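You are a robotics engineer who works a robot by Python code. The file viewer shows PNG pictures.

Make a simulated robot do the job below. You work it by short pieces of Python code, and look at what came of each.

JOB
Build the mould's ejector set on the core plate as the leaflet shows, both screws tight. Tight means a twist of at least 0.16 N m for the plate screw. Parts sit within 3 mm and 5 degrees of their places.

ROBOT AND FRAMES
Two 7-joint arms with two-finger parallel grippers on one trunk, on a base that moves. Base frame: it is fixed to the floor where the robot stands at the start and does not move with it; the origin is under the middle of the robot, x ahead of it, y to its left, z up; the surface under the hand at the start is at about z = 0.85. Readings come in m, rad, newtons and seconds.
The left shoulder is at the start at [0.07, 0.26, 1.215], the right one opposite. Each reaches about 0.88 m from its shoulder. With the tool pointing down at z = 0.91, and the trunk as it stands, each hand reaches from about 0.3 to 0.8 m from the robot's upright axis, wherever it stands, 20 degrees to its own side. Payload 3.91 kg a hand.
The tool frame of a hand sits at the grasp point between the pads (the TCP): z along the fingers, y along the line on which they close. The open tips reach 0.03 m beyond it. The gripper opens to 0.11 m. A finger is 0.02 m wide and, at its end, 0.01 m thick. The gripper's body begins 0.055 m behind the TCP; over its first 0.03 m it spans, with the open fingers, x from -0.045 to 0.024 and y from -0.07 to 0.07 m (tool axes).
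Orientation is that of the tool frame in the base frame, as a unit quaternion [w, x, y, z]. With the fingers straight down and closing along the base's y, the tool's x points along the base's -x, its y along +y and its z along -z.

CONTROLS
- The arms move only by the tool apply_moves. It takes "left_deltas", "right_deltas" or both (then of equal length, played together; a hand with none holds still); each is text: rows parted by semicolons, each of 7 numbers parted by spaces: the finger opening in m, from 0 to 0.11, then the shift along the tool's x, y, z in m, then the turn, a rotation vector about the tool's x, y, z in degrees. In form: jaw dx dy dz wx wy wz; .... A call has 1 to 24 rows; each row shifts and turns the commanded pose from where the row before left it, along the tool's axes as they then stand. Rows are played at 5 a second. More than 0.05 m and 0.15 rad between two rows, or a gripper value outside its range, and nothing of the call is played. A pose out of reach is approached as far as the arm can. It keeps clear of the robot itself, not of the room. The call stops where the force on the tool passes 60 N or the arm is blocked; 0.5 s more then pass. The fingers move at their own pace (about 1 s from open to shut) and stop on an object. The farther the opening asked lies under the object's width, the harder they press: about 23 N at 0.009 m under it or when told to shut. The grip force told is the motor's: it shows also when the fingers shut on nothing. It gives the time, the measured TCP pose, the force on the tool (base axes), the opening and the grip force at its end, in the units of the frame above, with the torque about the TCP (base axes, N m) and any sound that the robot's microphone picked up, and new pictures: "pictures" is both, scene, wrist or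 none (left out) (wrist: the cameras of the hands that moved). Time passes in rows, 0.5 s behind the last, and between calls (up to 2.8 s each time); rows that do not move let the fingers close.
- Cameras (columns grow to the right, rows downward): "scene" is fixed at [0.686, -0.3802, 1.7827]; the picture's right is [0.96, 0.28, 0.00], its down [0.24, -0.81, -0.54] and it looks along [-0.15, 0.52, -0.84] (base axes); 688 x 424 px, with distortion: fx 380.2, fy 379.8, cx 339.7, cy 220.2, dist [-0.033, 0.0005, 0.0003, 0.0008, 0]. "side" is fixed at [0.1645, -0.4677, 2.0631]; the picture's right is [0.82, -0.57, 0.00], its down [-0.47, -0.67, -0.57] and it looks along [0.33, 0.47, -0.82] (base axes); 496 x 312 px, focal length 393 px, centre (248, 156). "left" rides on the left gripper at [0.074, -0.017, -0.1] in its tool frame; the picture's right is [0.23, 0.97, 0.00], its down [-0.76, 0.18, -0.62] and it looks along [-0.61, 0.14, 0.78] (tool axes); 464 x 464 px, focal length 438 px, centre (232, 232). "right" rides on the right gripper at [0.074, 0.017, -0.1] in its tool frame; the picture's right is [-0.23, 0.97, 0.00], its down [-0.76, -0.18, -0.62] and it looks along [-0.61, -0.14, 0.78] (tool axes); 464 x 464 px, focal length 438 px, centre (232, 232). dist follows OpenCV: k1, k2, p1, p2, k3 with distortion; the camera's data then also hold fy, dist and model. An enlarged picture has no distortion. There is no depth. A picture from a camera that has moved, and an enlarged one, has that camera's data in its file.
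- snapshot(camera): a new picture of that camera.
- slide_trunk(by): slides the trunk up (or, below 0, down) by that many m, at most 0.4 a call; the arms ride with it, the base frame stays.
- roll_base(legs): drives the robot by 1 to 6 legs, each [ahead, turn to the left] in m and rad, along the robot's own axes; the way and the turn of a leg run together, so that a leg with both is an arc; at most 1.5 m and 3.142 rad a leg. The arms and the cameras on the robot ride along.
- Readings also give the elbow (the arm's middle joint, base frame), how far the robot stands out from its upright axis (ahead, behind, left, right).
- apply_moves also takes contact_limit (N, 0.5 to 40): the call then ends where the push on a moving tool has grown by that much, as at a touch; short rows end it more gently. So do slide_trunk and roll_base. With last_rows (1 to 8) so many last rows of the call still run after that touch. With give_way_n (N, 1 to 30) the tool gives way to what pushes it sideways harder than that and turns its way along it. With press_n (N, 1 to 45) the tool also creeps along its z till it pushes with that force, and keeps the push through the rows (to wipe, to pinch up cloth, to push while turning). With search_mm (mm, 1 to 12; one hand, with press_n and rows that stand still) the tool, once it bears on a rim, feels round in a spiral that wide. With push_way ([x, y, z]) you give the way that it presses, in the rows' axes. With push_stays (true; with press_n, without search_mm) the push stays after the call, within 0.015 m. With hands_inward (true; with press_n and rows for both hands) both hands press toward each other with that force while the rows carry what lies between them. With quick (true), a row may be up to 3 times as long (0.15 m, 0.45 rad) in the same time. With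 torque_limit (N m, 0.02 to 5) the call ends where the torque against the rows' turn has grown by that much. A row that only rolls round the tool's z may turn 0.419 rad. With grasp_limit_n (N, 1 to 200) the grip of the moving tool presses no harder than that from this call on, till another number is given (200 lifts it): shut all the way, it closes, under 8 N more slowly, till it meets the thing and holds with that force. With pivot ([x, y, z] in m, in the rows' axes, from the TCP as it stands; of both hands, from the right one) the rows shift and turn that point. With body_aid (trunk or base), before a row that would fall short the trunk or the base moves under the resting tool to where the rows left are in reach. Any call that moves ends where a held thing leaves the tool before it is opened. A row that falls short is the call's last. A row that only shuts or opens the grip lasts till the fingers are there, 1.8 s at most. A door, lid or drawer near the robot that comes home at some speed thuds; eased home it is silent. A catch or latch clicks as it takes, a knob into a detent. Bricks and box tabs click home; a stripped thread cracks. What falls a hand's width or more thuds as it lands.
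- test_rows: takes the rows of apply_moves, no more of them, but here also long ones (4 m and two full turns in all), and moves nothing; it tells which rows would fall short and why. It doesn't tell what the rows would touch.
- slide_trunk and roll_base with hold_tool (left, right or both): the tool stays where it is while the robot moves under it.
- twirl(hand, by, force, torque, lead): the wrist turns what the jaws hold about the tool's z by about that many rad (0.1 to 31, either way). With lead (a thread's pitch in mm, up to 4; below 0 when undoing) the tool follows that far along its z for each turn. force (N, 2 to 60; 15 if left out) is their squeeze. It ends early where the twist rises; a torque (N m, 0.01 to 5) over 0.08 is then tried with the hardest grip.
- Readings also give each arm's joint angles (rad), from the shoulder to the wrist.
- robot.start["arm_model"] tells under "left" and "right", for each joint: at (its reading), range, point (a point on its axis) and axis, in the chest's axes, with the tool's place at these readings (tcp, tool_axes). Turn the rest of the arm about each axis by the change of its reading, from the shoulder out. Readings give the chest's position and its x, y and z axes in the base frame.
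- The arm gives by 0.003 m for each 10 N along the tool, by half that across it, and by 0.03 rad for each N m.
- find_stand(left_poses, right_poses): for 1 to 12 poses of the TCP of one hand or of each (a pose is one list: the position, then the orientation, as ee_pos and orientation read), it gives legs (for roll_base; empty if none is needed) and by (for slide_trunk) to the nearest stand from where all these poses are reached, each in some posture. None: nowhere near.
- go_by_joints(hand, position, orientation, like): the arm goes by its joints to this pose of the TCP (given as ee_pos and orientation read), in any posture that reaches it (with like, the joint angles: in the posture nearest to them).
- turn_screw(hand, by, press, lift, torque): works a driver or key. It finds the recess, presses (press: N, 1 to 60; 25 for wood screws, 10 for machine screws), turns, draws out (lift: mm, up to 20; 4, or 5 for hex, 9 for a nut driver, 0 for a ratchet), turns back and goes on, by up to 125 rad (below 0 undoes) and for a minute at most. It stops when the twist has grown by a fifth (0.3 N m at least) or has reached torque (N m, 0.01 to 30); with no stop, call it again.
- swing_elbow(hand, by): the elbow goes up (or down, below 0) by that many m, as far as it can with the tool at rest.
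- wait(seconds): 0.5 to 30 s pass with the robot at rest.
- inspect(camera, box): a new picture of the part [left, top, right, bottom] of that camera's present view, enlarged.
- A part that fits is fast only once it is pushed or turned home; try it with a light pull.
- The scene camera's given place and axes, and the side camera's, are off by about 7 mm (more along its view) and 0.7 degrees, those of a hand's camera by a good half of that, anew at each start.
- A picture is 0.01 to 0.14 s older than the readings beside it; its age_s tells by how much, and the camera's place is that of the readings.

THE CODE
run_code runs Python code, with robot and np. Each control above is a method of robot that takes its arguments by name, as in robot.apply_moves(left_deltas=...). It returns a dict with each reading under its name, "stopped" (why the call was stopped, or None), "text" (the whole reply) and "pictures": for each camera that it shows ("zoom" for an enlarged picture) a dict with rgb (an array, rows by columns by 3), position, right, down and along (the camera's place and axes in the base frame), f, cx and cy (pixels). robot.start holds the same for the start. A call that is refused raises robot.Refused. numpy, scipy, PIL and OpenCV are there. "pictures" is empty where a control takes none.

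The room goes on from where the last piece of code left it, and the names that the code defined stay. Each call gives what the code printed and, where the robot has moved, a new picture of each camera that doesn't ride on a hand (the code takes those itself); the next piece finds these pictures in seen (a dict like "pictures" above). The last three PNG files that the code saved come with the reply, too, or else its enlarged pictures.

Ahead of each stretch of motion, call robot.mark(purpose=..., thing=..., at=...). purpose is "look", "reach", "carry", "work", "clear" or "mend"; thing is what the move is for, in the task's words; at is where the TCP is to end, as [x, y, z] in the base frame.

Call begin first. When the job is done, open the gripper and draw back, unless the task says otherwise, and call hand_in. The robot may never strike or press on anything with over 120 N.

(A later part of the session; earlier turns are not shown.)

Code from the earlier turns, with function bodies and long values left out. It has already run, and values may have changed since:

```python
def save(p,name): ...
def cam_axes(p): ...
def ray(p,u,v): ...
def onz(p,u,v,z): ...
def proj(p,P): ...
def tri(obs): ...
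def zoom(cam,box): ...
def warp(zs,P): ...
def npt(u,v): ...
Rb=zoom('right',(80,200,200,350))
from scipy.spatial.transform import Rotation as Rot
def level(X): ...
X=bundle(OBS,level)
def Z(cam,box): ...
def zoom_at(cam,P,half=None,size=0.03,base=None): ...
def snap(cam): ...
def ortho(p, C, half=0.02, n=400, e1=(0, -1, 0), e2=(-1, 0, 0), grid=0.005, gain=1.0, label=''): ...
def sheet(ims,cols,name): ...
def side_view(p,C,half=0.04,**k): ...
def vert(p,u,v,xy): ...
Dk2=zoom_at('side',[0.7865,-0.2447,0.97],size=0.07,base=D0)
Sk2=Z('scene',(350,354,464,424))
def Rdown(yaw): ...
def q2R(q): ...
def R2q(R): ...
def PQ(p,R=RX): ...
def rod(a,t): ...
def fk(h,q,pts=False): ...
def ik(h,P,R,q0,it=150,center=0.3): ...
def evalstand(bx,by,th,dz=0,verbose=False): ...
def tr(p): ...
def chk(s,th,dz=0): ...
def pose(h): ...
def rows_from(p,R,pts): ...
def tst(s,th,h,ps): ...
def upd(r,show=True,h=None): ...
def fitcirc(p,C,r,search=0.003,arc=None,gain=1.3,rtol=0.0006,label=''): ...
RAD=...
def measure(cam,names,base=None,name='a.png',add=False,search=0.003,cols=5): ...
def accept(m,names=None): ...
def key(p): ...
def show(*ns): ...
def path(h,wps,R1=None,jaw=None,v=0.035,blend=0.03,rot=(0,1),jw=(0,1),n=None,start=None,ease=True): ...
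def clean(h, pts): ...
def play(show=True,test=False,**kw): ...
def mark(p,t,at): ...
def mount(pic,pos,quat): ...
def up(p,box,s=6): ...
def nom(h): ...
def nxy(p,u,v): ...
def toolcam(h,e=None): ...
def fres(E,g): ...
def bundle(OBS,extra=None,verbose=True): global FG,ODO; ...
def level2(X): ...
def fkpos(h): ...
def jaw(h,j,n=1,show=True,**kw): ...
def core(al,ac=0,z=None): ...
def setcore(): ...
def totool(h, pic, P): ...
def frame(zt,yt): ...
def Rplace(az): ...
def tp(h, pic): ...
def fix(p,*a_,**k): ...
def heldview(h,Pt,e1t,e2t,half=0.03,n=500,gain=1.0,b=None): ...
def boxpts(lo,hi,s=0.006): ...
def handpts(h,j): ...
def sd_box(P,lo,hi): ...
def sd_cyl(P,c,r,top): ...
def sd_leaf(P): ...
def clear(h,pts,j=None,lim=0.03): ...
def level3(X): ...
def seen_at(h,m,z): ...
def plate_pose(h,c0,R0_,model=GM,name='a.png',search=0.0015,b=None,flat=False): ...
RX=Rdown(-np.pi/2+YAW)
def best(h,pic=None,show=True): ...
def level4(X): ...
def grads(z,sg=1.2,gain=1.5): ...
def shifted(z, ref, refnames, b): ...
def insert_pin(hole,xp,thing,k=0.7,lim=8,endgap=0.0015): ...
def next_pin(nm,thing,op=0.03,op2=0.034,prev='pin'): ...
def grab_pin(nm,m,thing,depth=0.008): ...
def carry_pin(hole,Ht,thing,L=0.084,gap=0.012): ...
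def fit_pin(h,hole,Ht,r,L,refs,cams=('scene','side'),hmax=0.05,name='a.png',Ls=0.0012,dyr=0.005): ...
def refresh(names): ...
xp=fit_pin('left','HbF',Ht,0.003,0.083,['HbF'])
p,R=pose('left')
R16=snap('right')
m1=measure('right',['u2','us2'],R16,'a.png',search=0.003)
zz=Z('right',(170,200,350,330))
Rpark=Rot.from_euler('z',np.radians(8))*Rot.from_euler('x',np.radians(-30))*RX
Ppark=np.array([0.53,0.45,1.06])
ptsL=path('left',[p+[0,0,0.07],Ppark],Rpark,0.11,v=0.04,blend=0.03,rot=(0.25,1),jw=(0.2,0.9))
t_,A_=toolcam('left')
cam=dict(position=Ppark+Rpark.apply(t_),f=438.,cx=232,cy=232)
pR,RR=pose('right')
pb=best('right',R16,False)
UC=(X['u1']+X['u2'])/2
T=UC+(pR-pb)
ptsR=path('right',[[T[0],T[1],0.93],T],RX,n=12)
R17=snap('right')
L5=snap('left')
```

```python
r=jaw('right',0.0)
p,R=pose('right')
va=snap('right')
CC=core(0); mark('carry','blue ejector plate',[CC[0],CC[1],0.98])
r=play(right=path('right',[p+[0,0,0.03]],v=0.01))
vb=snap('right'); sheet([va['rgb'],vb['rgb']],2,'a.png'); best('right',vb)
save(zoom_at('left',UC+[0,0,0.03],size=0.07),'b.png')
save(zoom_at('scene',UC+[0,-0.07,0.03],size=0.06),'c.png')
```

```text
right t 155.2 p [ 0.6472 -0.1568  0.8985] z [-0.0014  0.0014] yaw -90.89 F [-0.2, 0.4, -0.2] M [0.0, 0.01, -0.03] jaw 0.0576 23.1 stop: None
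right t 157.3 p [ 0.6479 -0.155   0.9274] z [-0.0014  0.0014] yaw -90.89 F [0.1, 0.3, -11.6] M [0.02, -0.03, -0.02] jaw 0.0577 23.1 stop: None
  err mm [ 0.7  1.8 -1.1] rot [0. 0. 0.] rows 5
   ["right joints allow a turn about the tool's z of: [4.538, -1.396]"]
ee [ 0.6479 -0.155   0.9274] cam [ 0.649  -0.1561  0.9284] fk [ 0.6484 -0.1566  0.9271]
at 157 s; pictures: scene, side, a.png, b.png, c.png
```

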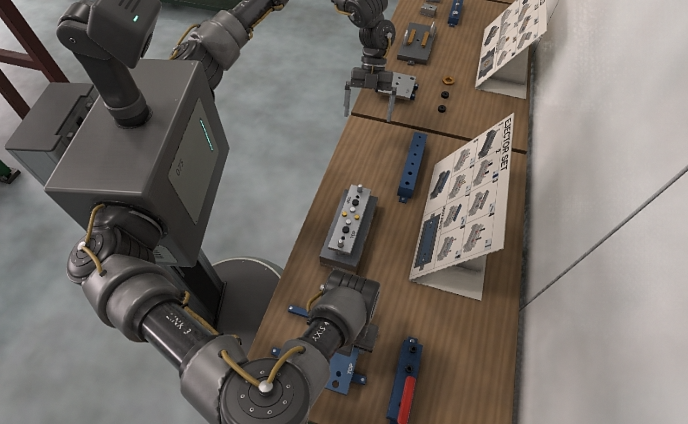

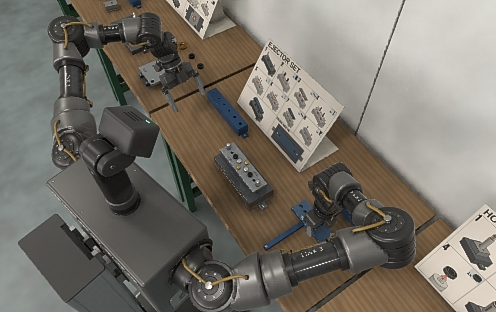

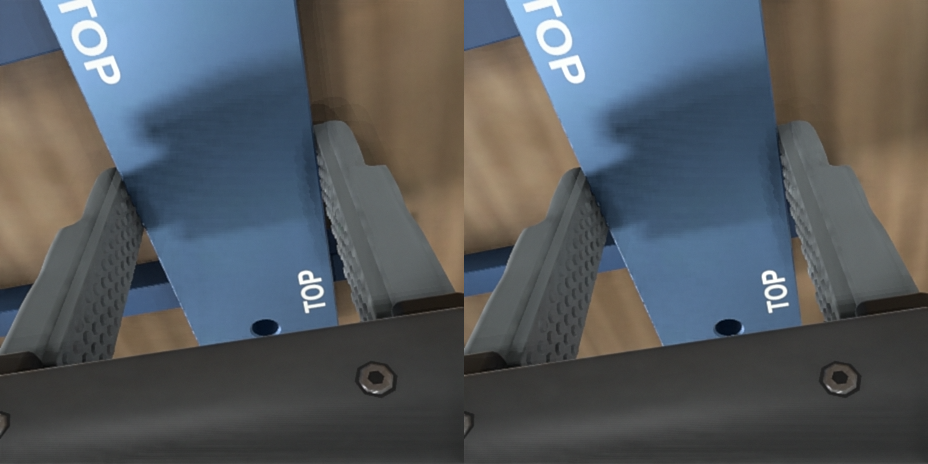

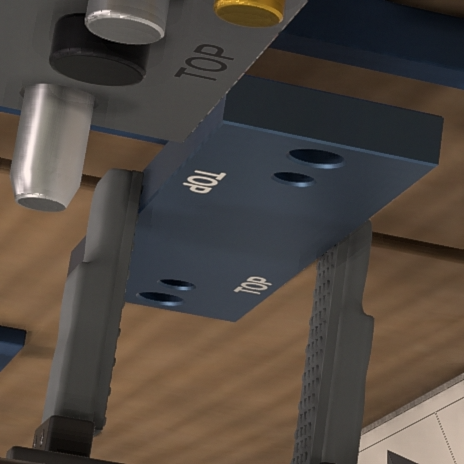

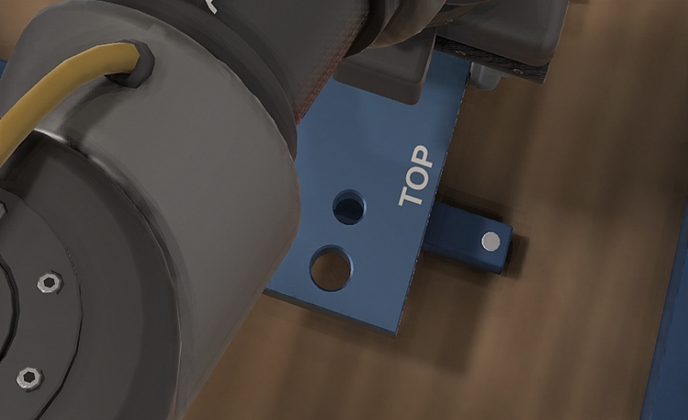

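```python
L6=snap('left'); mL=measure('left',['postA','postB'],L6,None,search=0.004)
print({n:np.round((mL[n][3]-X[n])*1e3,1) for n in mL})
p,R=pose('right'); pb=best('right',vb,False)
T=core(0,0,1.015)+[-0.0004,0.0002,0]+0.5*(p-pb)
pts=path('right',[[p[0],p[1],1.04],[T[0],T[1],1.04],T],RX,v=0.024,blend=[0.06,0.02])
mark('carry','blue ejector plate',[T[0],T[1],0.98])
r=play(right=pts)
p,R=pose('right'); R18=snap('right'); pb=best('right',R18)
zt=pb[2]-0.0193
X['UA']=core(.09,0,zt); X['UB']=core(-.09,0,zt); X['VA']=core(.068,0,zt); X['VB']=core(-.068,0,zt); RAD.update(UA=.0081,UB=.0081,VA=.0063,VB=.0063)
ims=[]
for cam,ns in (('left',['UA','VA']),('side',['UB','VB']),('scene',['UB']),('right',['VB'])):
    b=snap(cam)
    for n in ns:
        z=zoom_at(cam,X[n],size=0.02,base=b); Q,uv,im=fitcirc(z,X[n],RAD[n],search=0.004,label=n+' '+cam,gain=1.6,rtol=0.0003); ims.append(im)
sheet(ims,6,'a.png')
save(zoom_at('left',core(0.07,0,0.975),size=0.05),'b.png'); save(zoom_at('scene',core(-.07,0,0.96),size=0.05),'c.png')
```

```text
{'postA': array([-1.7, -1.9,  0. ]), 'postB': array([-1.5, -2.3,  0. ])}
right t 162.7 p [0.5702 0.1531 1.0143] z [-0.0071 -0.0042] yaw -90.57 F [-0.7, 0.1, -10.8] M [0.03, 0.01, -0.03] jaw 0.0577 22.7 stop: None
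  err mm [ 3.  -1.4 -0.4] rot [-0.24  0.41  0.12] rows 21
   ["right joints allow a turn about the tool's z of: [4.189, -2.094]"]
ee [0.5702 0.1531 1.0143] cam [0.5706 0.1526 1.0152] fk [0.5689 0.1529 1.0142]
at 163 s; pictures: scene, side, a.png, b.png, c.png
```

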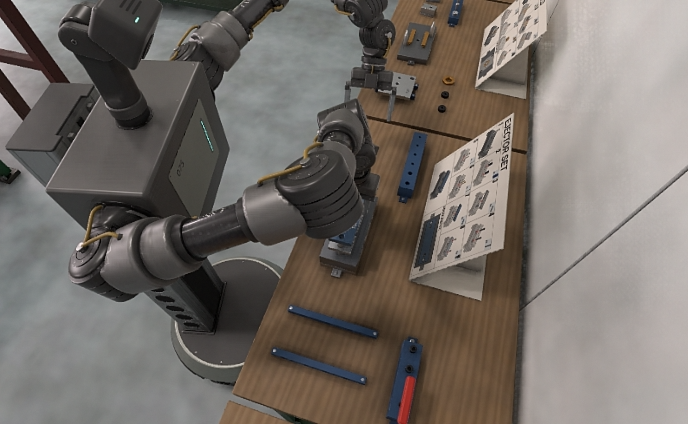

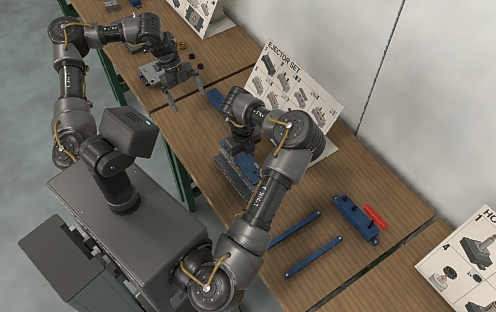

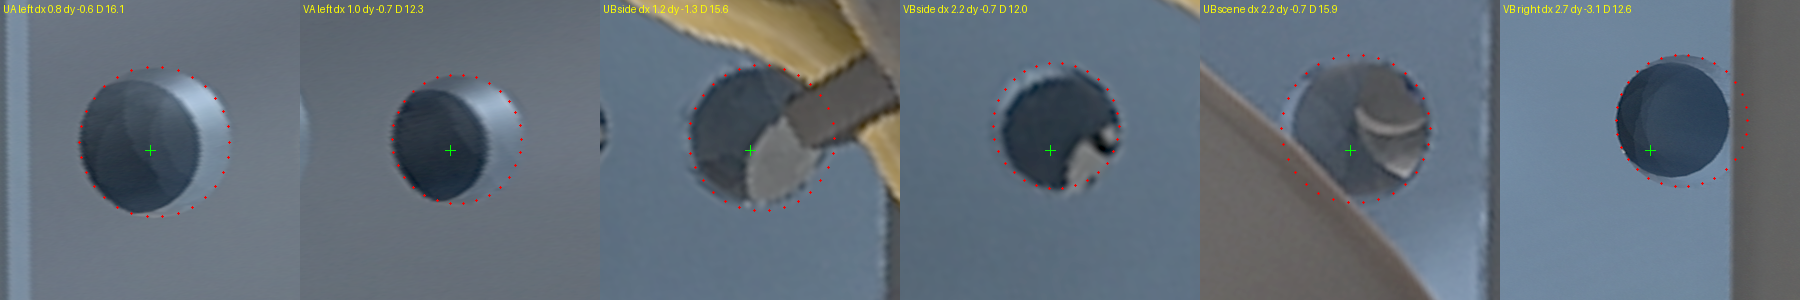

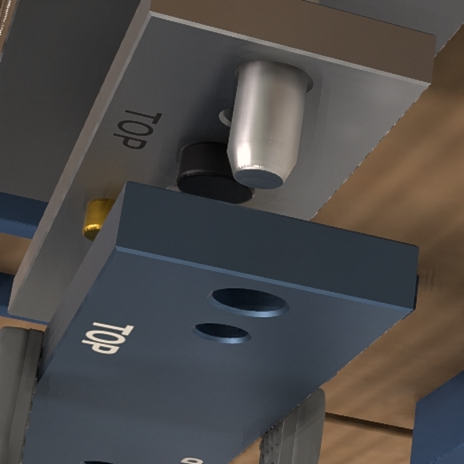

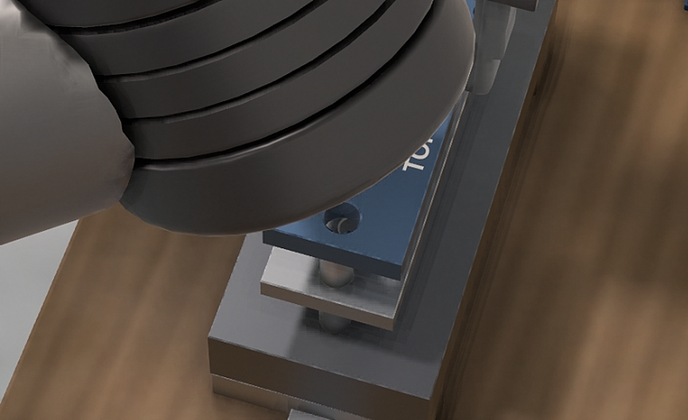

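```python
p,R=pose('right'); d=np.array([-0.0023,0.0012,0]); Rn=Rot.from_rotvec(np.radians([0.5,-0.35,-0.05]))*R
mark('carry','blue ejector plate',p+d+[0,0,-0.036])
r=play(right=path('right',[p+d+[0,0,-0.005],p+d+[0,0,-0.040]],Rn,v=0.004,blend=0.003,rot=(0,0.15)),contact_limit=11)
print('went down',(p-pose('right')[0])[2]); best('right')
save(zoom_at('left',core(0.07,0,0.955),size=0.05),'b.png'); save(zoom_at('scene',core(-.07,0,0.95),size=0.05),'c.png')
```

```text
right t 165.9 p [0.5673 0.1548 0.9816] z [-0.0014  0.0043] yaw -90.65 F [2.1, 0.8, -10.2] M [-0.18, 0.01, -0.08] jaw 0.058 23.2 stop: stopped in row 13 (right hand): the force on the tool changed by as much as was asked; the commanded pose now lies on the row's line, as far along as the tool got
  err mm [-0.6  0.5  7.3] rot [-0.02  0.02 -0.03] rows 13
   ["right joints allow a turn about the tool's z of: [4.189, -2.094]", "stopped in row 13 (right hand): the force on the tool changed by as much as was asked; the commanded pose now lies on the row's line, as far along as the tool got"]
went down 0.03269999999999995
ee [0.5673 0.1548 0.9816] cam [0.5677 0.1539 0.9803] fk [0.5661 0.1545 0.9808]
at 166 s; pictures: scene, side, b.png, c.png
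```

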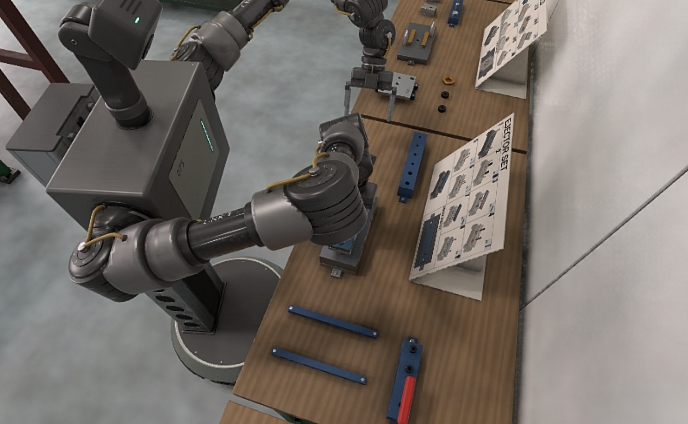

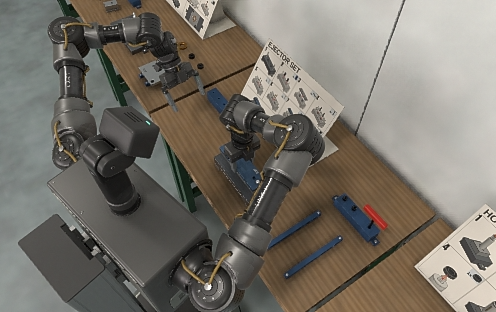

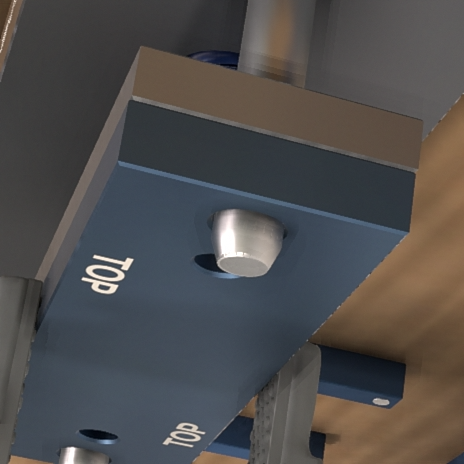

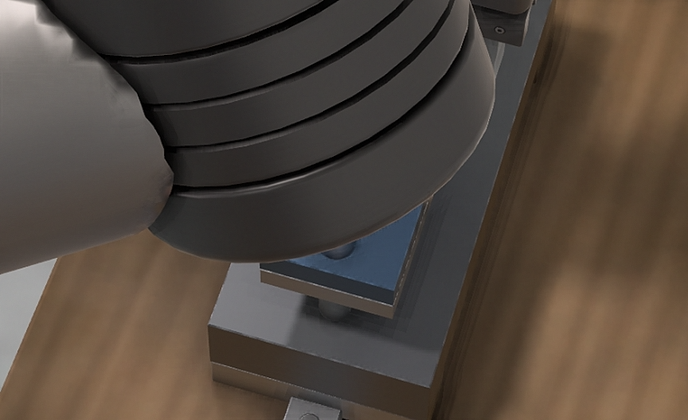

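```python
p,R=pose('right')
mark('carry','blue ejector plate',p+[0,0,-0.002])
r=play(right=path('right',[p+[0,0,-0.0035]],v=0.002))
p,R=pose('right')
mark('clear','blue ejector plate',p+[0,0,0.05])
r=jaw('right',0.075)
show('sc1','sc2','keyhole')
T=X['sc1'].copy(); T[2]=0.957
pts=path('right',[p+[0,0,0.05],[0.70,-0.02,1.03],[T[0],T[1],1.0],T],RX,0.032,v=0.04,blend=[0.025,0.08,0.03],jw=(0.25,0.8))
clear('right',pts+[(T-[0,0,0.028],RX,0.032)],lim=0.04)
mark('reach','plate screw',[T[0],T[1],0.93])
r=play(right=pts)
R19=snap('right'); save(R19,'b.png'); best('right',R19)
m1=measure('right',['sc1','sc2'],R19,'a.png')
save(zoom_at('scene',core(0,0,0.947),size=0.09),'c.png')
```

```text
right t 166.4 p [0.5673 0.1548 0.9816] z [-0.0014  0.0043] yaw -90.65 F [1.9, 0.7, -2.7] M [-0.13, 0.04, 0.0] jaw 0.0579 23.4 stop: None
  err mm [0.  0.  3.5] rot [-0. -0.  0.] rows 2
   ["right joints allow a turn about the tool's z of: [4.189, -2.094]"]
right t 167.6 p [0.5654 0.1538 0.9806] z [-0.0014  0.0043] yaw -90.65 F [0.8, 0.1, 0.2] M [0.0, 0.0, -0.01] jaw 0.0749 0.0 stop: None
sc1 [ 0.795  -0.1238  0.9078]
sc2 [ 0.7946 -0.1689  0.9078]
keyhole [ 0.7944 -0.2444  0.8893]
clear mm {('body', 'key'): 29, ('fing', 'postB'): 34, ('fing', 'keyrack'): 10}
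right t 171.4 p [ 0.7957 -0.1233  0.9544] z [0.0085 0.0027] yaw -91.05 F [0.7, 0.0, -0.1] M [-0.01, 0.01, 0.0] jaw 0.0318 0.0 stop: None
  err mm [ 0.7  0.5 -2.6] rot [ 0.16 -0.49 -0.37] rows 14
   ["right joints allow a turn about the tool's z of: [5.061, -1.047]"]
ee [ 0.7957 -0.1233  0.9544] cam [ 0.7958 -0.1237  0.954 ] fk [ 0.796  -0.1236  0.9537]
at 171 s; pictures: scene, side, b.png, a.png, c.png
```

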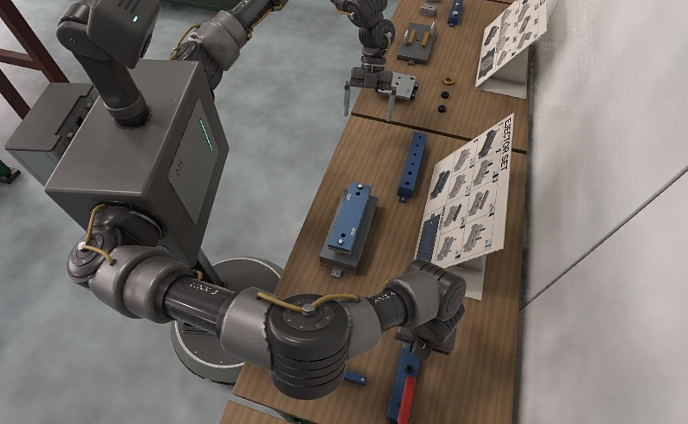

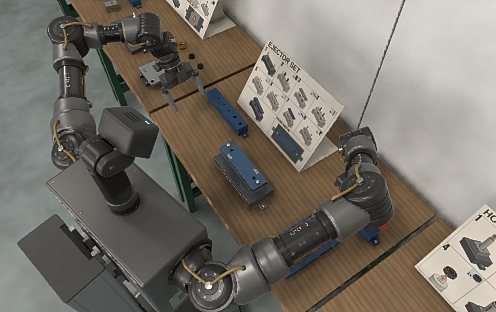

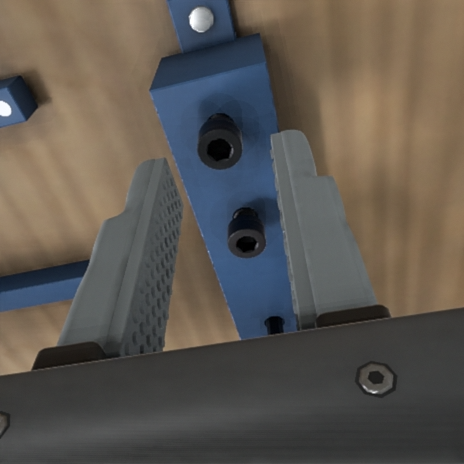

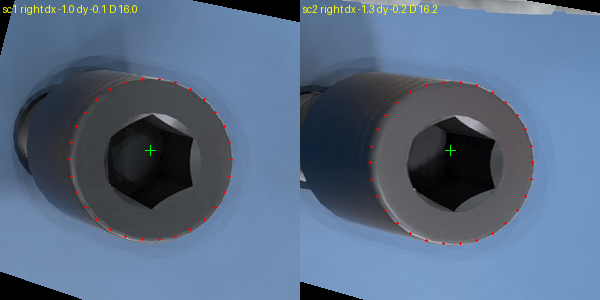

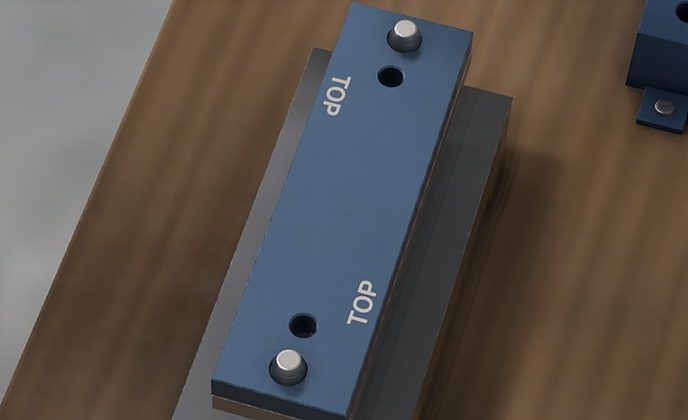

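```python
accept(m1)
for n,al in (('VA',.068),('VB',-.068),('UA',.09),('UB',-.09)): X[n]=core(al,0,0.961)
RAD.update(VA=.0062,VB=.0062)
S_=snap('scene'); D_=snap('side'); L_=snap('left')
ma=measure('scene',['VA','VB'],S_,'a.png',search=0.002); mb=measure('side',['VA','VB'],D_,'b.png',search=0.002)
for n in ('VA','VB'):
    X[n],e=tri([(fix(ma[n][0]),*ma[n][1:3]),(fix(mb[n][0]),*mb[n][1:3])]); print(n,np.round(X[n],4),e,np.round(core(.068 if n=='VA' else -.068),4))
def grab_screw(nm,m,depth=0.007):
    p,R=pose('right'); pb=best('right',None,False)
    T=seen_at('right',m[nm],X[nm][2]+p[2]-pb[2]); T[2]+=-depth+0.030
    mark('reach','plate screw',T)
    r=play(right=path('right',[[T[0],T[1],T[2]+0.012],T],RX,v=0.010,blend=0.008))
    r=jaw('right',0.0)
    b=snap('right'); mm=measure('right',[nm],b,'c.png')
    p,R=pose('right'); pb=best('right',b); Ht=R.inv().apply(seen_at('right',mm[nm],X[nm][2]+p[2]-pb[2])-p); print('head top in tool',np.round(Ht*1e3,1)); return Ht
Ht=grab_screw('sc1',m1)
```

```text
VA [0.5684 0.2226 0.9611] [0.0, 0.0] [0.5687 0.222  0.905 ]
VB [0.5669 0.0865 0.9611] [0.0, 0.0] [0.5671 0.086  0.905 ]
right t 172.6 p [ 0.7939 -0.1232  0.9304] z [-0.     -0.0028] yaw -90.49 F [-0.5, -1.0, -0.7] M [0.04, -0.02, -0.01] jaw 0.0318 0.2 stop: None
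  err mm [-0.3  0.3 -0.6] rot [-0.16  0.    0.2 ] rows 4
   ["right joints allow a turn about the tool's z of: [5.061, -1.047]"]
right t 173.4 p [ 0.7939 -0.1233  0.9299] z [-0.     -0.0028] yaw -90.49 F [-0.3, 0.6, 0.4] M [0.01, -0.03, -0.01] jaw 0.0157 23.1 stop: None
ee [ 0.7939 -0.1233  0.9299] cam [ 0.7943 -0.1226  0.93  ] fk [ 0.7943 -0.1224  0.9303]
head top in tool [-0.7 -0.1 22.1]
at 173 s; pictures: scene, side, a.png, b.png, c.png
```

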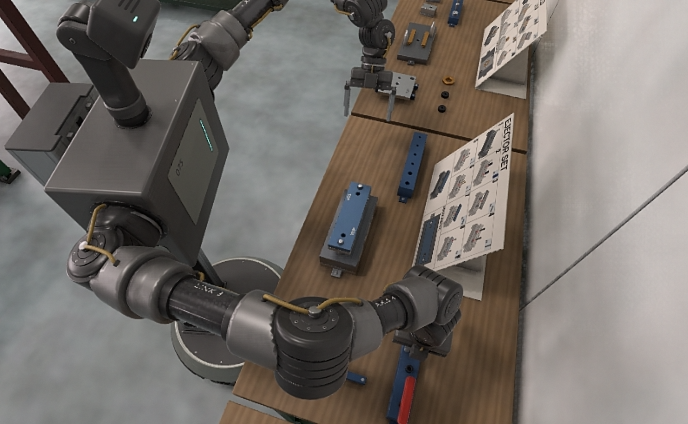

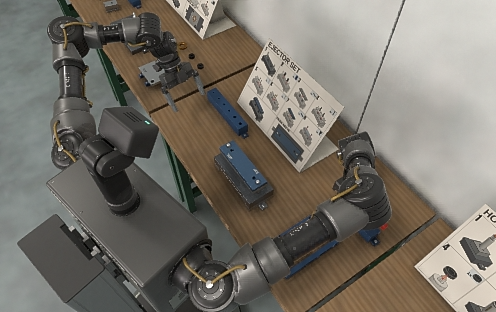

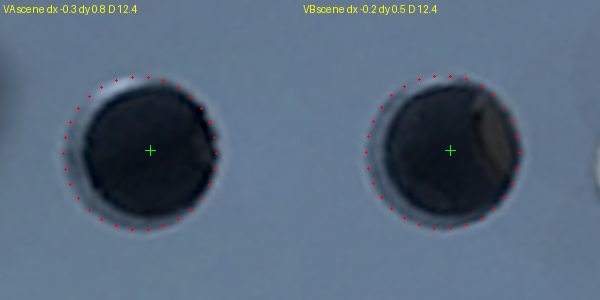

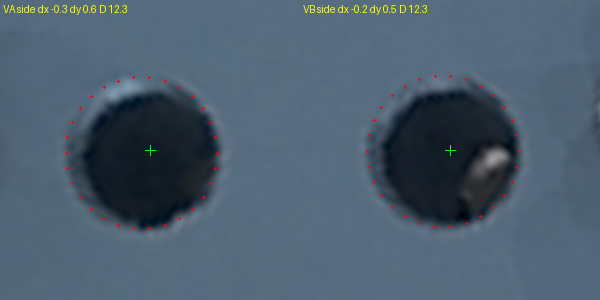

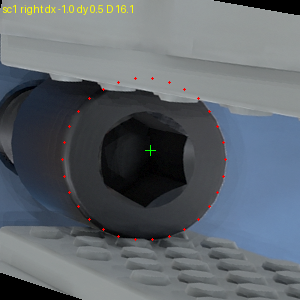

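```python
def carry_screw(hole,Ht,z=1.028):
    p,R=pose('right'); T=X[hole]-RX.apply(Ht); T[2]=z
    pts=path('right',[[p[0],p[1],1.02],[T[0]+0.05,T[1]-0.03,1.045],[T[0],T[1],1.043],T],RX,v=0.03,blend=[0.045,0.04,0.012])
    clear('right',pts,0.016)
    mark('carry','plate screw',[T[0],T[1],1.0])
    return play(right=pts)
r=carry_screw('VA',Ht)
R20=snap('right'); best('right',R20)
H=X['VA']
za=zoom_at('right',H+[0,0,0.015],size=0.03,base=R20); zb=zoom_at('left',H+[0,0,0.025],size=0.035); zc=zoom_at('side',H+[0,0,0.025],size=0.04)
sheet([za['rgb'],zb['rgb']],2,'a.png'); save(zc,'b.png')
save(side_view(zb,H+[0,0,0.025],half=0.035,n=700,gain=1.5),'c.png')
```

```text
clear mm {('fing', 'postA'): 29, ('fing', 'keyrack'): 20}
right t 177.8 p [0.5682 0.223  1.0317] z [-0.0028  0.0028] yaw -90.49 F [0.6, 0.1, 0.0] M [-0.01, 0.0, 0.0] jaw 0.0157 22.4 stop: None
  err mm [-0.3 -0.3  3.7] rot [0.16 0.16 0.2 ] rows 20
   ["right joints allow a turn about the tool's z of: [4.363, -1.745]"]
ee [0.5682 0.223  1.0317] cam [0.5691 0.2215 1.0295] fk [0.5698 0.2223 1.0303]
at 178 s; pictures: scene, side, a.png, b.png, c.png
```

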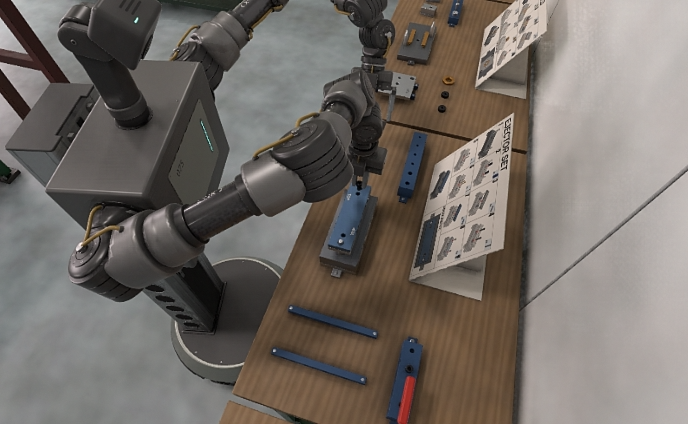

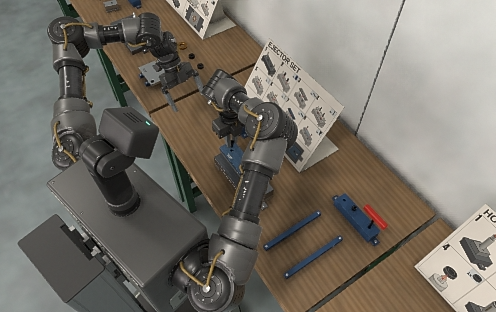

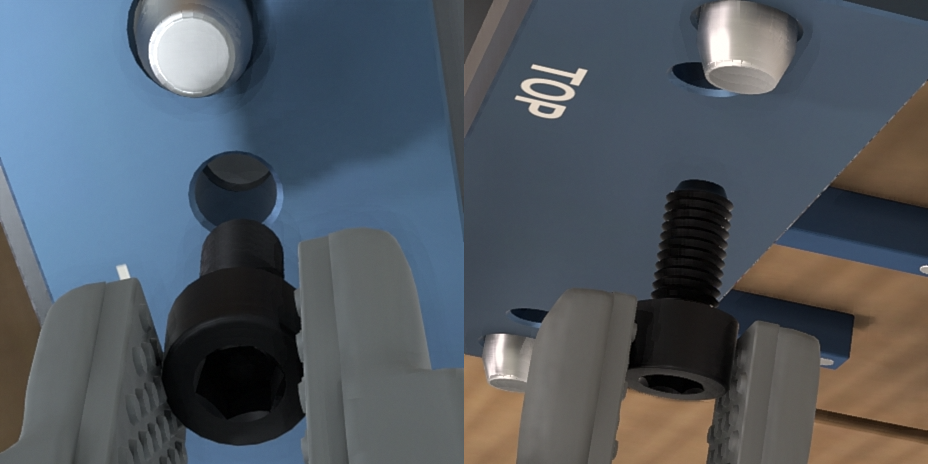

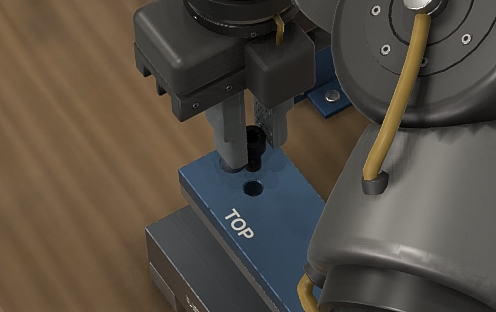

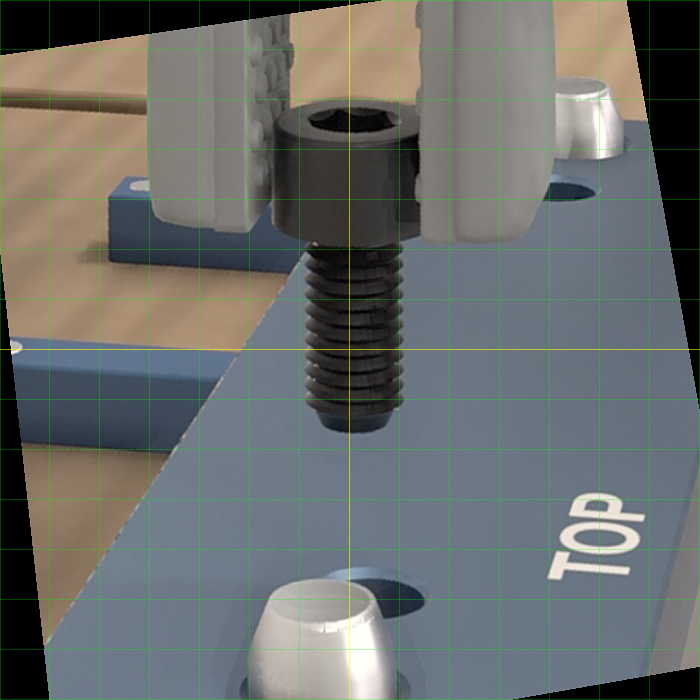

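```python
def screw_offset(hole,Ht,b,post):
    H=X[hole]; z=zoom_at('right',H+[0,0.004,0.01],size=0.035,base=b)
    P,uv,im=fitcirc(z,H,0.0062,search=0.003,rtol=0.0002,label='hole',arc=(60,300)); ims=[im]
    q=fix(z); q['cam']='none'; q['position']=q['position']-(P-H)
    t,A=toolcam('right'); Rq=cam_axes(q).T@A; pq=q['position']-Rq@t; head=pq+Rq@Ht
    tip=head+Rq@np.array([0,0,0.0277]); P2,uv,im=fitcirc(q,tip,0.005,search=0.0015,rtol=0.0001,arc=(115,245),label='tip'); ims.append(im)
    P3,uv,im=fitcirc(q,head,0.008,search=0.001,rtol=0.0001,label='head'); ims.append(im)
    sheet(ims,3,'a.png')
    print('head',np.round((head-H)*1e3,2),np.round((P3-H)*1e3,2),'tip',np.round((tip-H)*1e3,2),np.round((P2-H)*1e3,2)); return head,P2
head,tip=screw_offset('VA',Ht,R20,'postA')
ims=[side_view(zc,H+[0,0,0.02],half=0.03,n=600,gain=1.5),side_view(zoom_at('scene',H+[0,0,0.02],size=0.035),H+[0,0,0.02],half=0.03,n=600,gain=1.5)]; sheet(ims,2,'b.png')
```

```text
head [ 1.27  0.37 46.34] [ 1.26  0.42 46.34] tip [ 1.2   0.45 18.64] [ 1.24  0.42 18.64]
at 178 s; pictures: a.png, b.png
```

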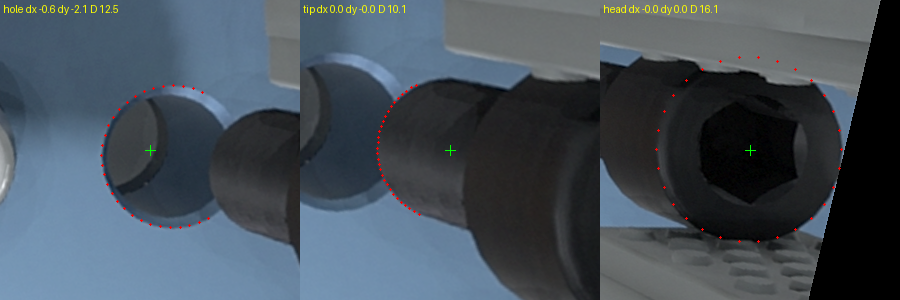

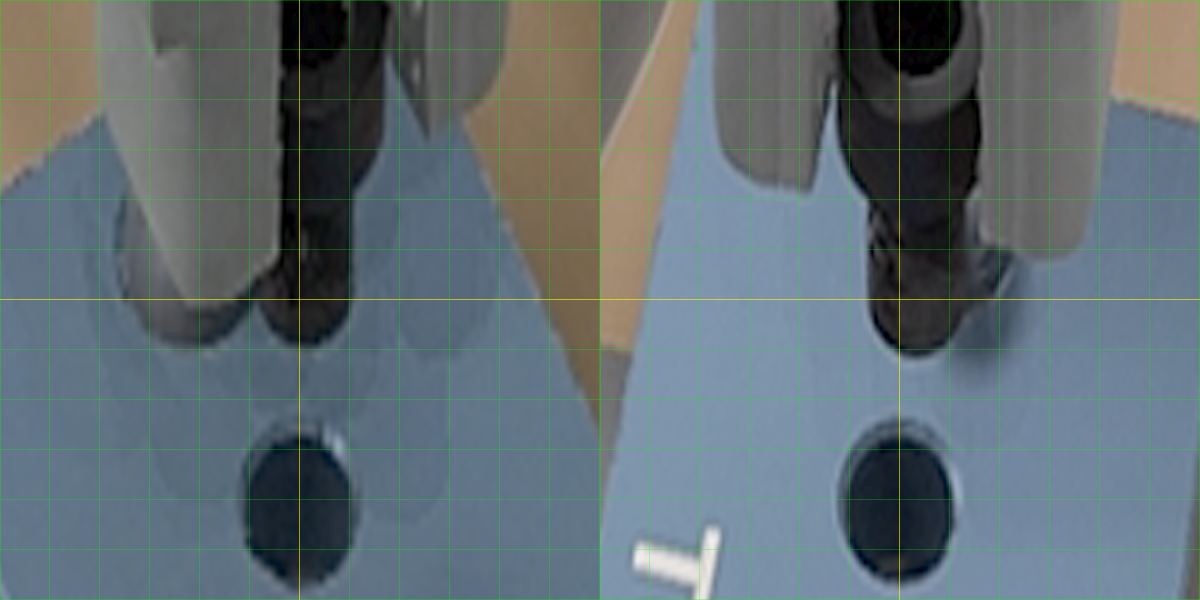

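```python
p,R=pose('right'); d=np.array([-0.0013,-0.0008,0])
mark('carry','plate screw',p+d+[0,0,-0.031])
r=play(right=path('right',[p+d+[0,0,-0.009],p+d+[0,0,-0.035]],v=0.004,blend=0.003),contact_limit=4)
print('went down',(p-pose('right')[0])[2]); best('right')
zb=zoom_at('left',H+[0,0,0.01],size=0.035); save(side_view(zb,H+[0,0,0.01],half=0.03,n=600,gain=1.5),'c.png')
```

```text
right t 180.6 p [0.5678 0.2214 0.9991] z [-0.0028  0.0028] yaw -90.49 F [0.4, -0.7, 0.2] M [0.0, 0.02, 0.02] jaw 0.0157 22.9 stop: stopped in row 11 (right hand): the force on the tool changed by as much as was asked; the commanded pose now lies on the row's line, as far along as the tool got
  err mm [ 0.9 -0.8  2.4] rot [0. 0. 0.] rows 12
   ["right joints allow a turn about the tool's z of: [4.363, -1.92]", "stopped in row 11 (right hand): the force on the tool changed by as much as was asked; the commanded pose now lies on the row's line, as far along as the tool got"]
went down 0.03260000000000007
ee [0.5678 0.2214 0.9991] cam [0.5684 0.2206 0.999 ] fk [0.5684 0.2208 0.9987]
at 181 s; pictures: scene, side, c.png
```

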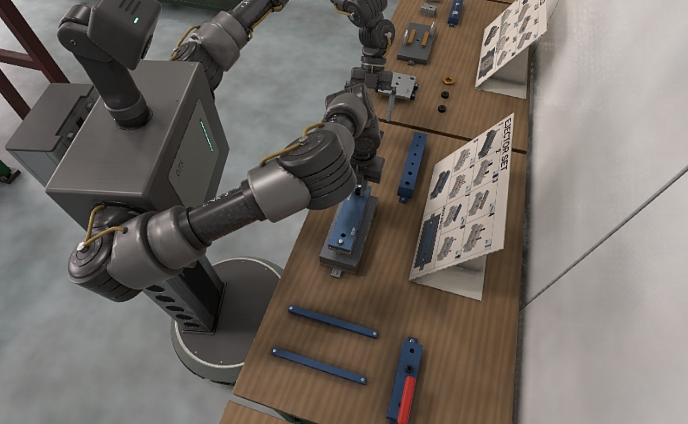

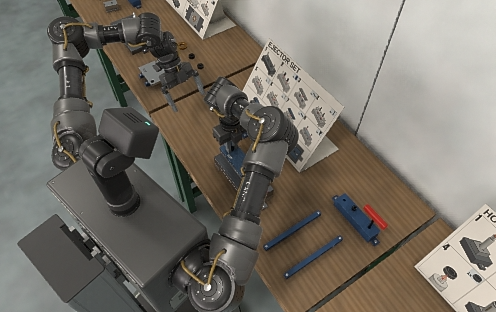

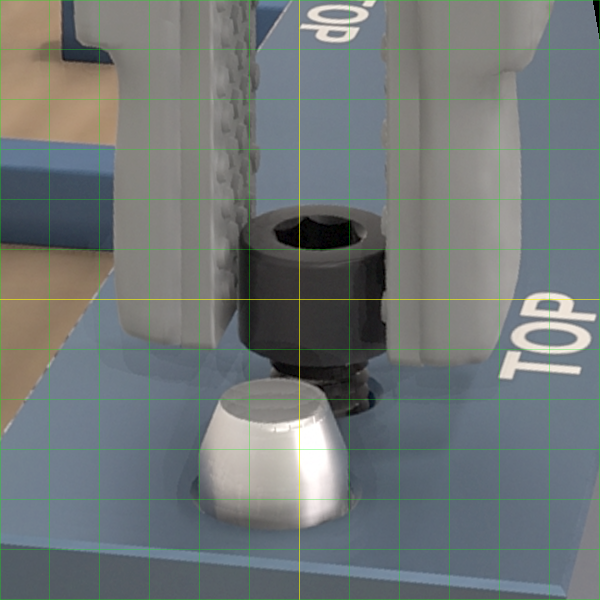

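```python
p,R=pose('right')
mark('clear','plate screw',p+[0,0,0.04])
r=jaw('right',0.032)
T=X['sc2'].copy(); T[2]=0.957
pts=path('right',[p+[0,0,0.045],[T[0],T[1]+0.005,1.025],T],RX,0.032,v=0.04,blend=[0.02,0.04])
clear('right',pts+[(T-[0,0,0.028],RX,0.032)],lim=0.04)
mark('reach','plate screw',[T[0],T[1],0.93])
r=play(right=pts)
R21=snap('right'); save(R21,'b.png'); best('right',R21)
m1=measure('right',['sc2'],R21,'a.png')
zb=zoom_at('left',H+[0,0,0.01],size=0.035); save(side_view(zb,H+[0,0,0.01],half=0.03,n=600,gain=1.5),'c.png')
```

```text
right t 181.1 p [0.5679 0.2219 0.9988] z [-0.0028  0.0028] yaw -90.49 F [0.4, 0.1, 0.7] M [0.03, 0.01, -0.01] jaw 0.0315 0.0 stop: None
clear mm {('body', 'key'): 12, ('fing', 'postA'): 17, ('fing', 'keyrack'): 10, ('fing', 'key'): 15}
right t 184.8 p [ 0.7951 -0.1675  0.9576] z [-0.0014 -0.0014] yaw -90.97 F [-0.9, -0.7, -0.9] M [0.01, -0.02, -0.02] jaw 0.0315 0.1 stop: None
  err mm [0.5 1.4 0.6] rot [-0.08  0.08 -0.29] rows 16
   ["right joints allow a turn about the tool's z of: [5.236, -1.047]"]
ee [ 0.7951 -0.1675  0.9576] cam [ 0.7951 -0.1675  0.9571] fk [ 0.7935 -0.1693  0.9572]
at 185 s; pictures: scene, side, b.png, a.png, c.png
```

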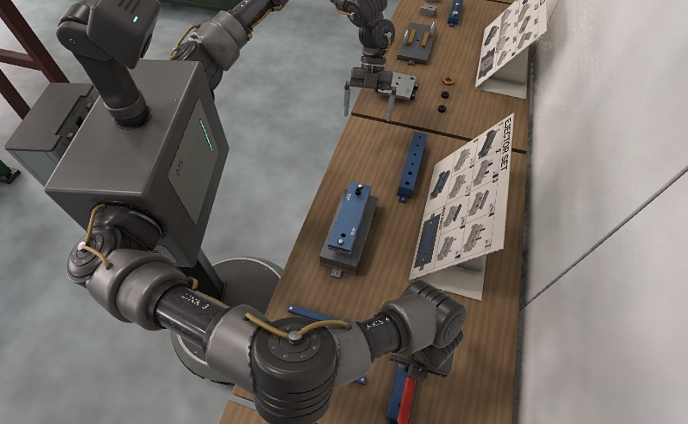

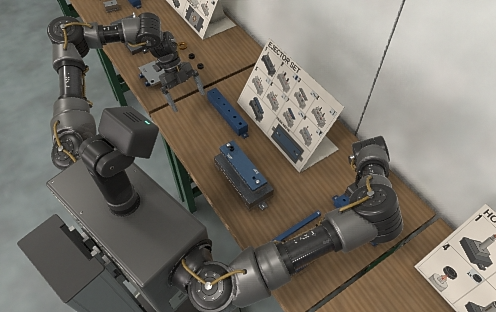

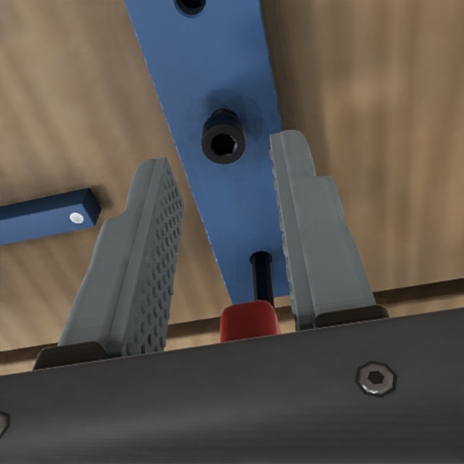

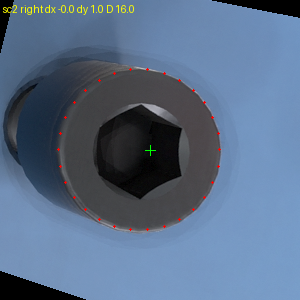

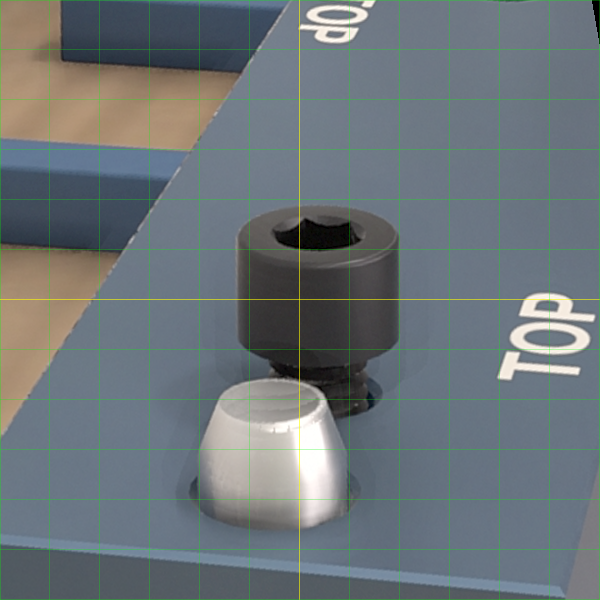

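```python
for p_ in (Sk2,Dk2,Rb): p_['ep']=0
KT,e=tri([(fix(Sk2),340,272),(fix(Rb),219,398),(fix(Dk2),262,149)]); print(KT,e)
assert KT[2]<0.976
Ht=grab_screw('sc2',m1)
def carry_screw(hole,Ht,z=1.024):
    p,R=pose('right'); T=X[hole]-RX.apply(Ht); T[2]=z
    pts=path('right',[[p[0],p[1],1.03],[T[0]+0.05,T[1]-0.02,1.04],[T[0],T[1],1.038],T],RX,v=0.03,blend=[0.045,0.04,0.012])
    clear('right',pts,0.016)
    mark('carry','plate screw',[T[0],T[1],0.999])
    return play(right=pts)
r=carry_screw('VB',Ht)
R22=snap('right'); best('right',R22); H=X['VB']
head,tip=screw_offset('VB',Ht,R22,'postB')
ims=[side_view(zoom_at(c,H+[0,0,0.02],size=0.035),H+[0,0,0.02],half=0.03,n=600,gain=1.5) for c in ('side','left')]; sheet(ims,2,'b.png')
```

```text
[ 0.79432668 -0.24378921  0.9721569 ] [0.0016, 0.0016, 0.001]
right t 186.1 p [ 0.7934 -0.1681  0.9324] z [-0.0014 -0.0014] yaw -90.4 F [-0.2, -1.4, 0.3] M [0.0, -0.04, -0.04] jaw 0.0315 0.0 stop: None
  err mm [-1.  -0.3  1.4] rot [-0.08  0.08  0.28] rows 4
   ["right joints allow a turn about the tool's z of: [5.236, -1.047]"]
right t 186.6 p [ 0.7936 -0.1681  0.9323] z [-0.0014 -0.0014] yaw -90.4 F [0.1, 0.2, 0.6] M [-0.01, -0.01, 0.0] jaw 0.0158 23.1 stop: None
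ee [ 0.7936 -0.1681  0.9323] cam [ 0.7942 -0.1687  0.9314] fk [ 0.7926 -0.1692  0.9307]
head top in tool [-0.6 -0.3 24.1]
clear mm {('body', 'key'): 25, ('fing', 'postB'): 25, ('fing', 'keyrack'): 23, ('fing', 'key'): 15}
right t 190.5 p [0.5678 0.0863 1.0226] z [-0.0014  0.0071] yaw -90.97 F [0.1, 0.1, -0.7] M [-0.01, 0.03, -0.02] jaw 0.0157 22.9 stop: None
  err mm [ 0.6 -0.8 -1.4] rot [ 0.41  0.08 -0.29] rows 17
   ["right joints allow a turn about the tool's z of: [4.014, -1.92]"]
ee [0.5678 0.0863 1.0226] cam [0.5677 0.0868 1.0221] fk [0.5675 0.0861 1.0222]
head [ 0.78  0.57 36.88] [ 0.9   1.   36.88] tip [0.76 0.79 9.19] [1.1  1.27 9.19]
at 191 s; pictures: scene, side, c.png, a.png, b.png
```

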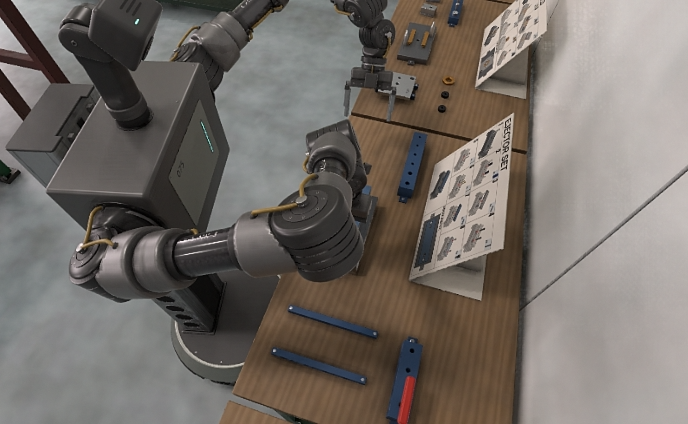

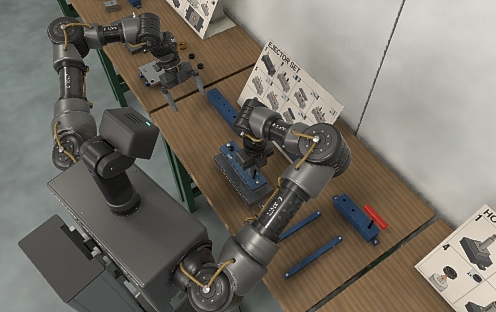

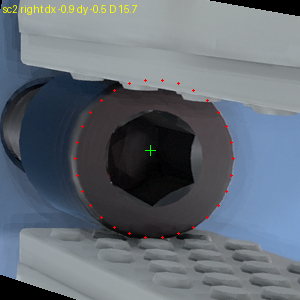

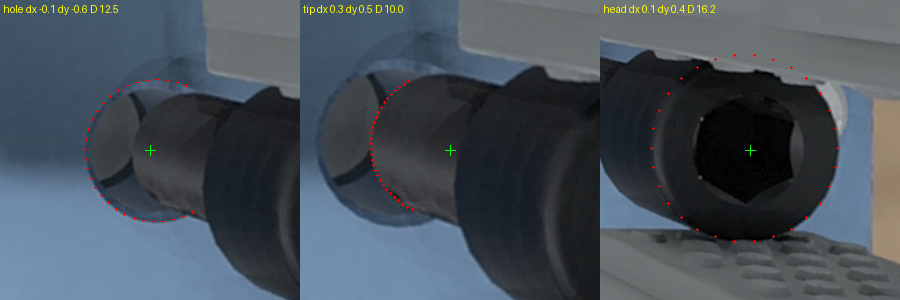

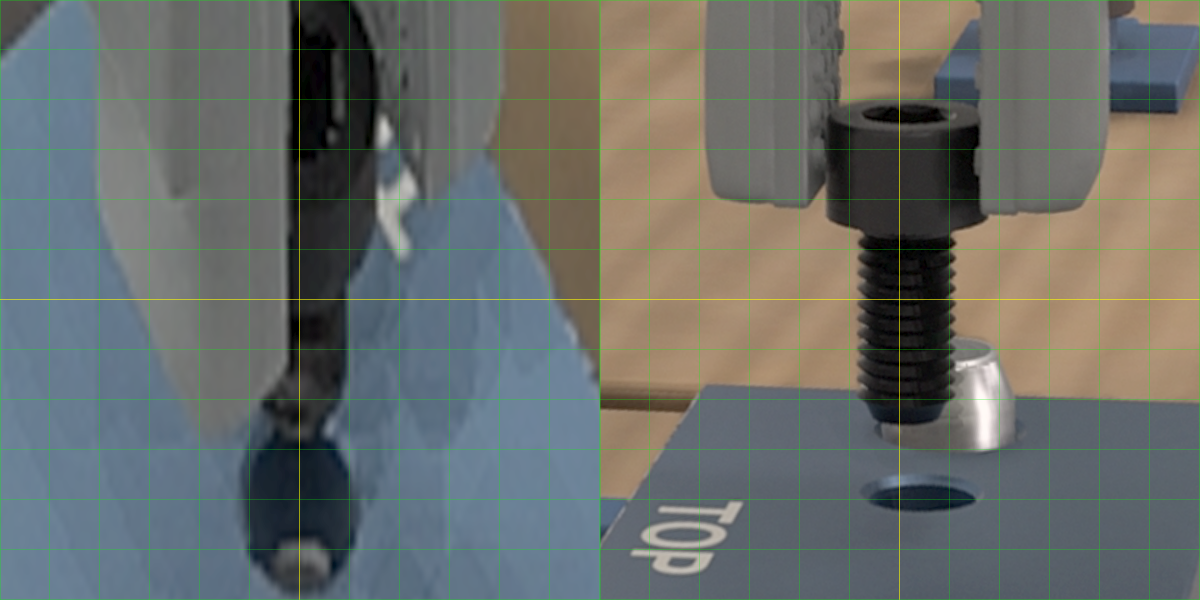

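```python
p,R=pose('right'); d=np.array([-0.0011,-0.0012,0])
mark('carry','plate screw',p+d+[0,0,-0.021])
r=play(right=path('right',[p+d+[0,0,-0.003],p+d+[0,0,-0.025]],v=0.003,blend=0.001),contact_limit=4)
print('went down',(p-pose('right')[0])[2]); best('right')
zb=zoom_at('left',H+[0,0,0.01],size=0.035); save(side_view(zb,H+[0,0,0.01],half=0.03,n=600,gain=1.5),'c.png')
```

```text
right t 193.2 p [0.5664 0.0853 0.9995] z [-0.0014  0.0071] yaw -90.97 F [0.2, -0.8, 0.1] M [-0.01, 0.04, -0.02] jaw 0.0157 23.8 stop: stopped in row 11 (right hand): the force on the tool changed by as much as was asked; the commanded pose now lies on the row's line, as far along as the tool got
  err mm [-0.3  0.2  1.9] rot [0. 0. 0.] rows 11
   ["right joints allow a turn about the tool's z of: [4.014, -1.92]", "stopped in row 11 (right hand): the force on the tool changed by as much as was asked; the commanded pose now lies on the row's line, as far along as the tool got"]
went down 0.0230999999999999
ee [0.5664 0.0853 0.9995] cam [0.5668 0.0845 0.9997] fk [0.5663 0.0847 1.    ]
at 193 s; pictures: scene, side, c.png
```

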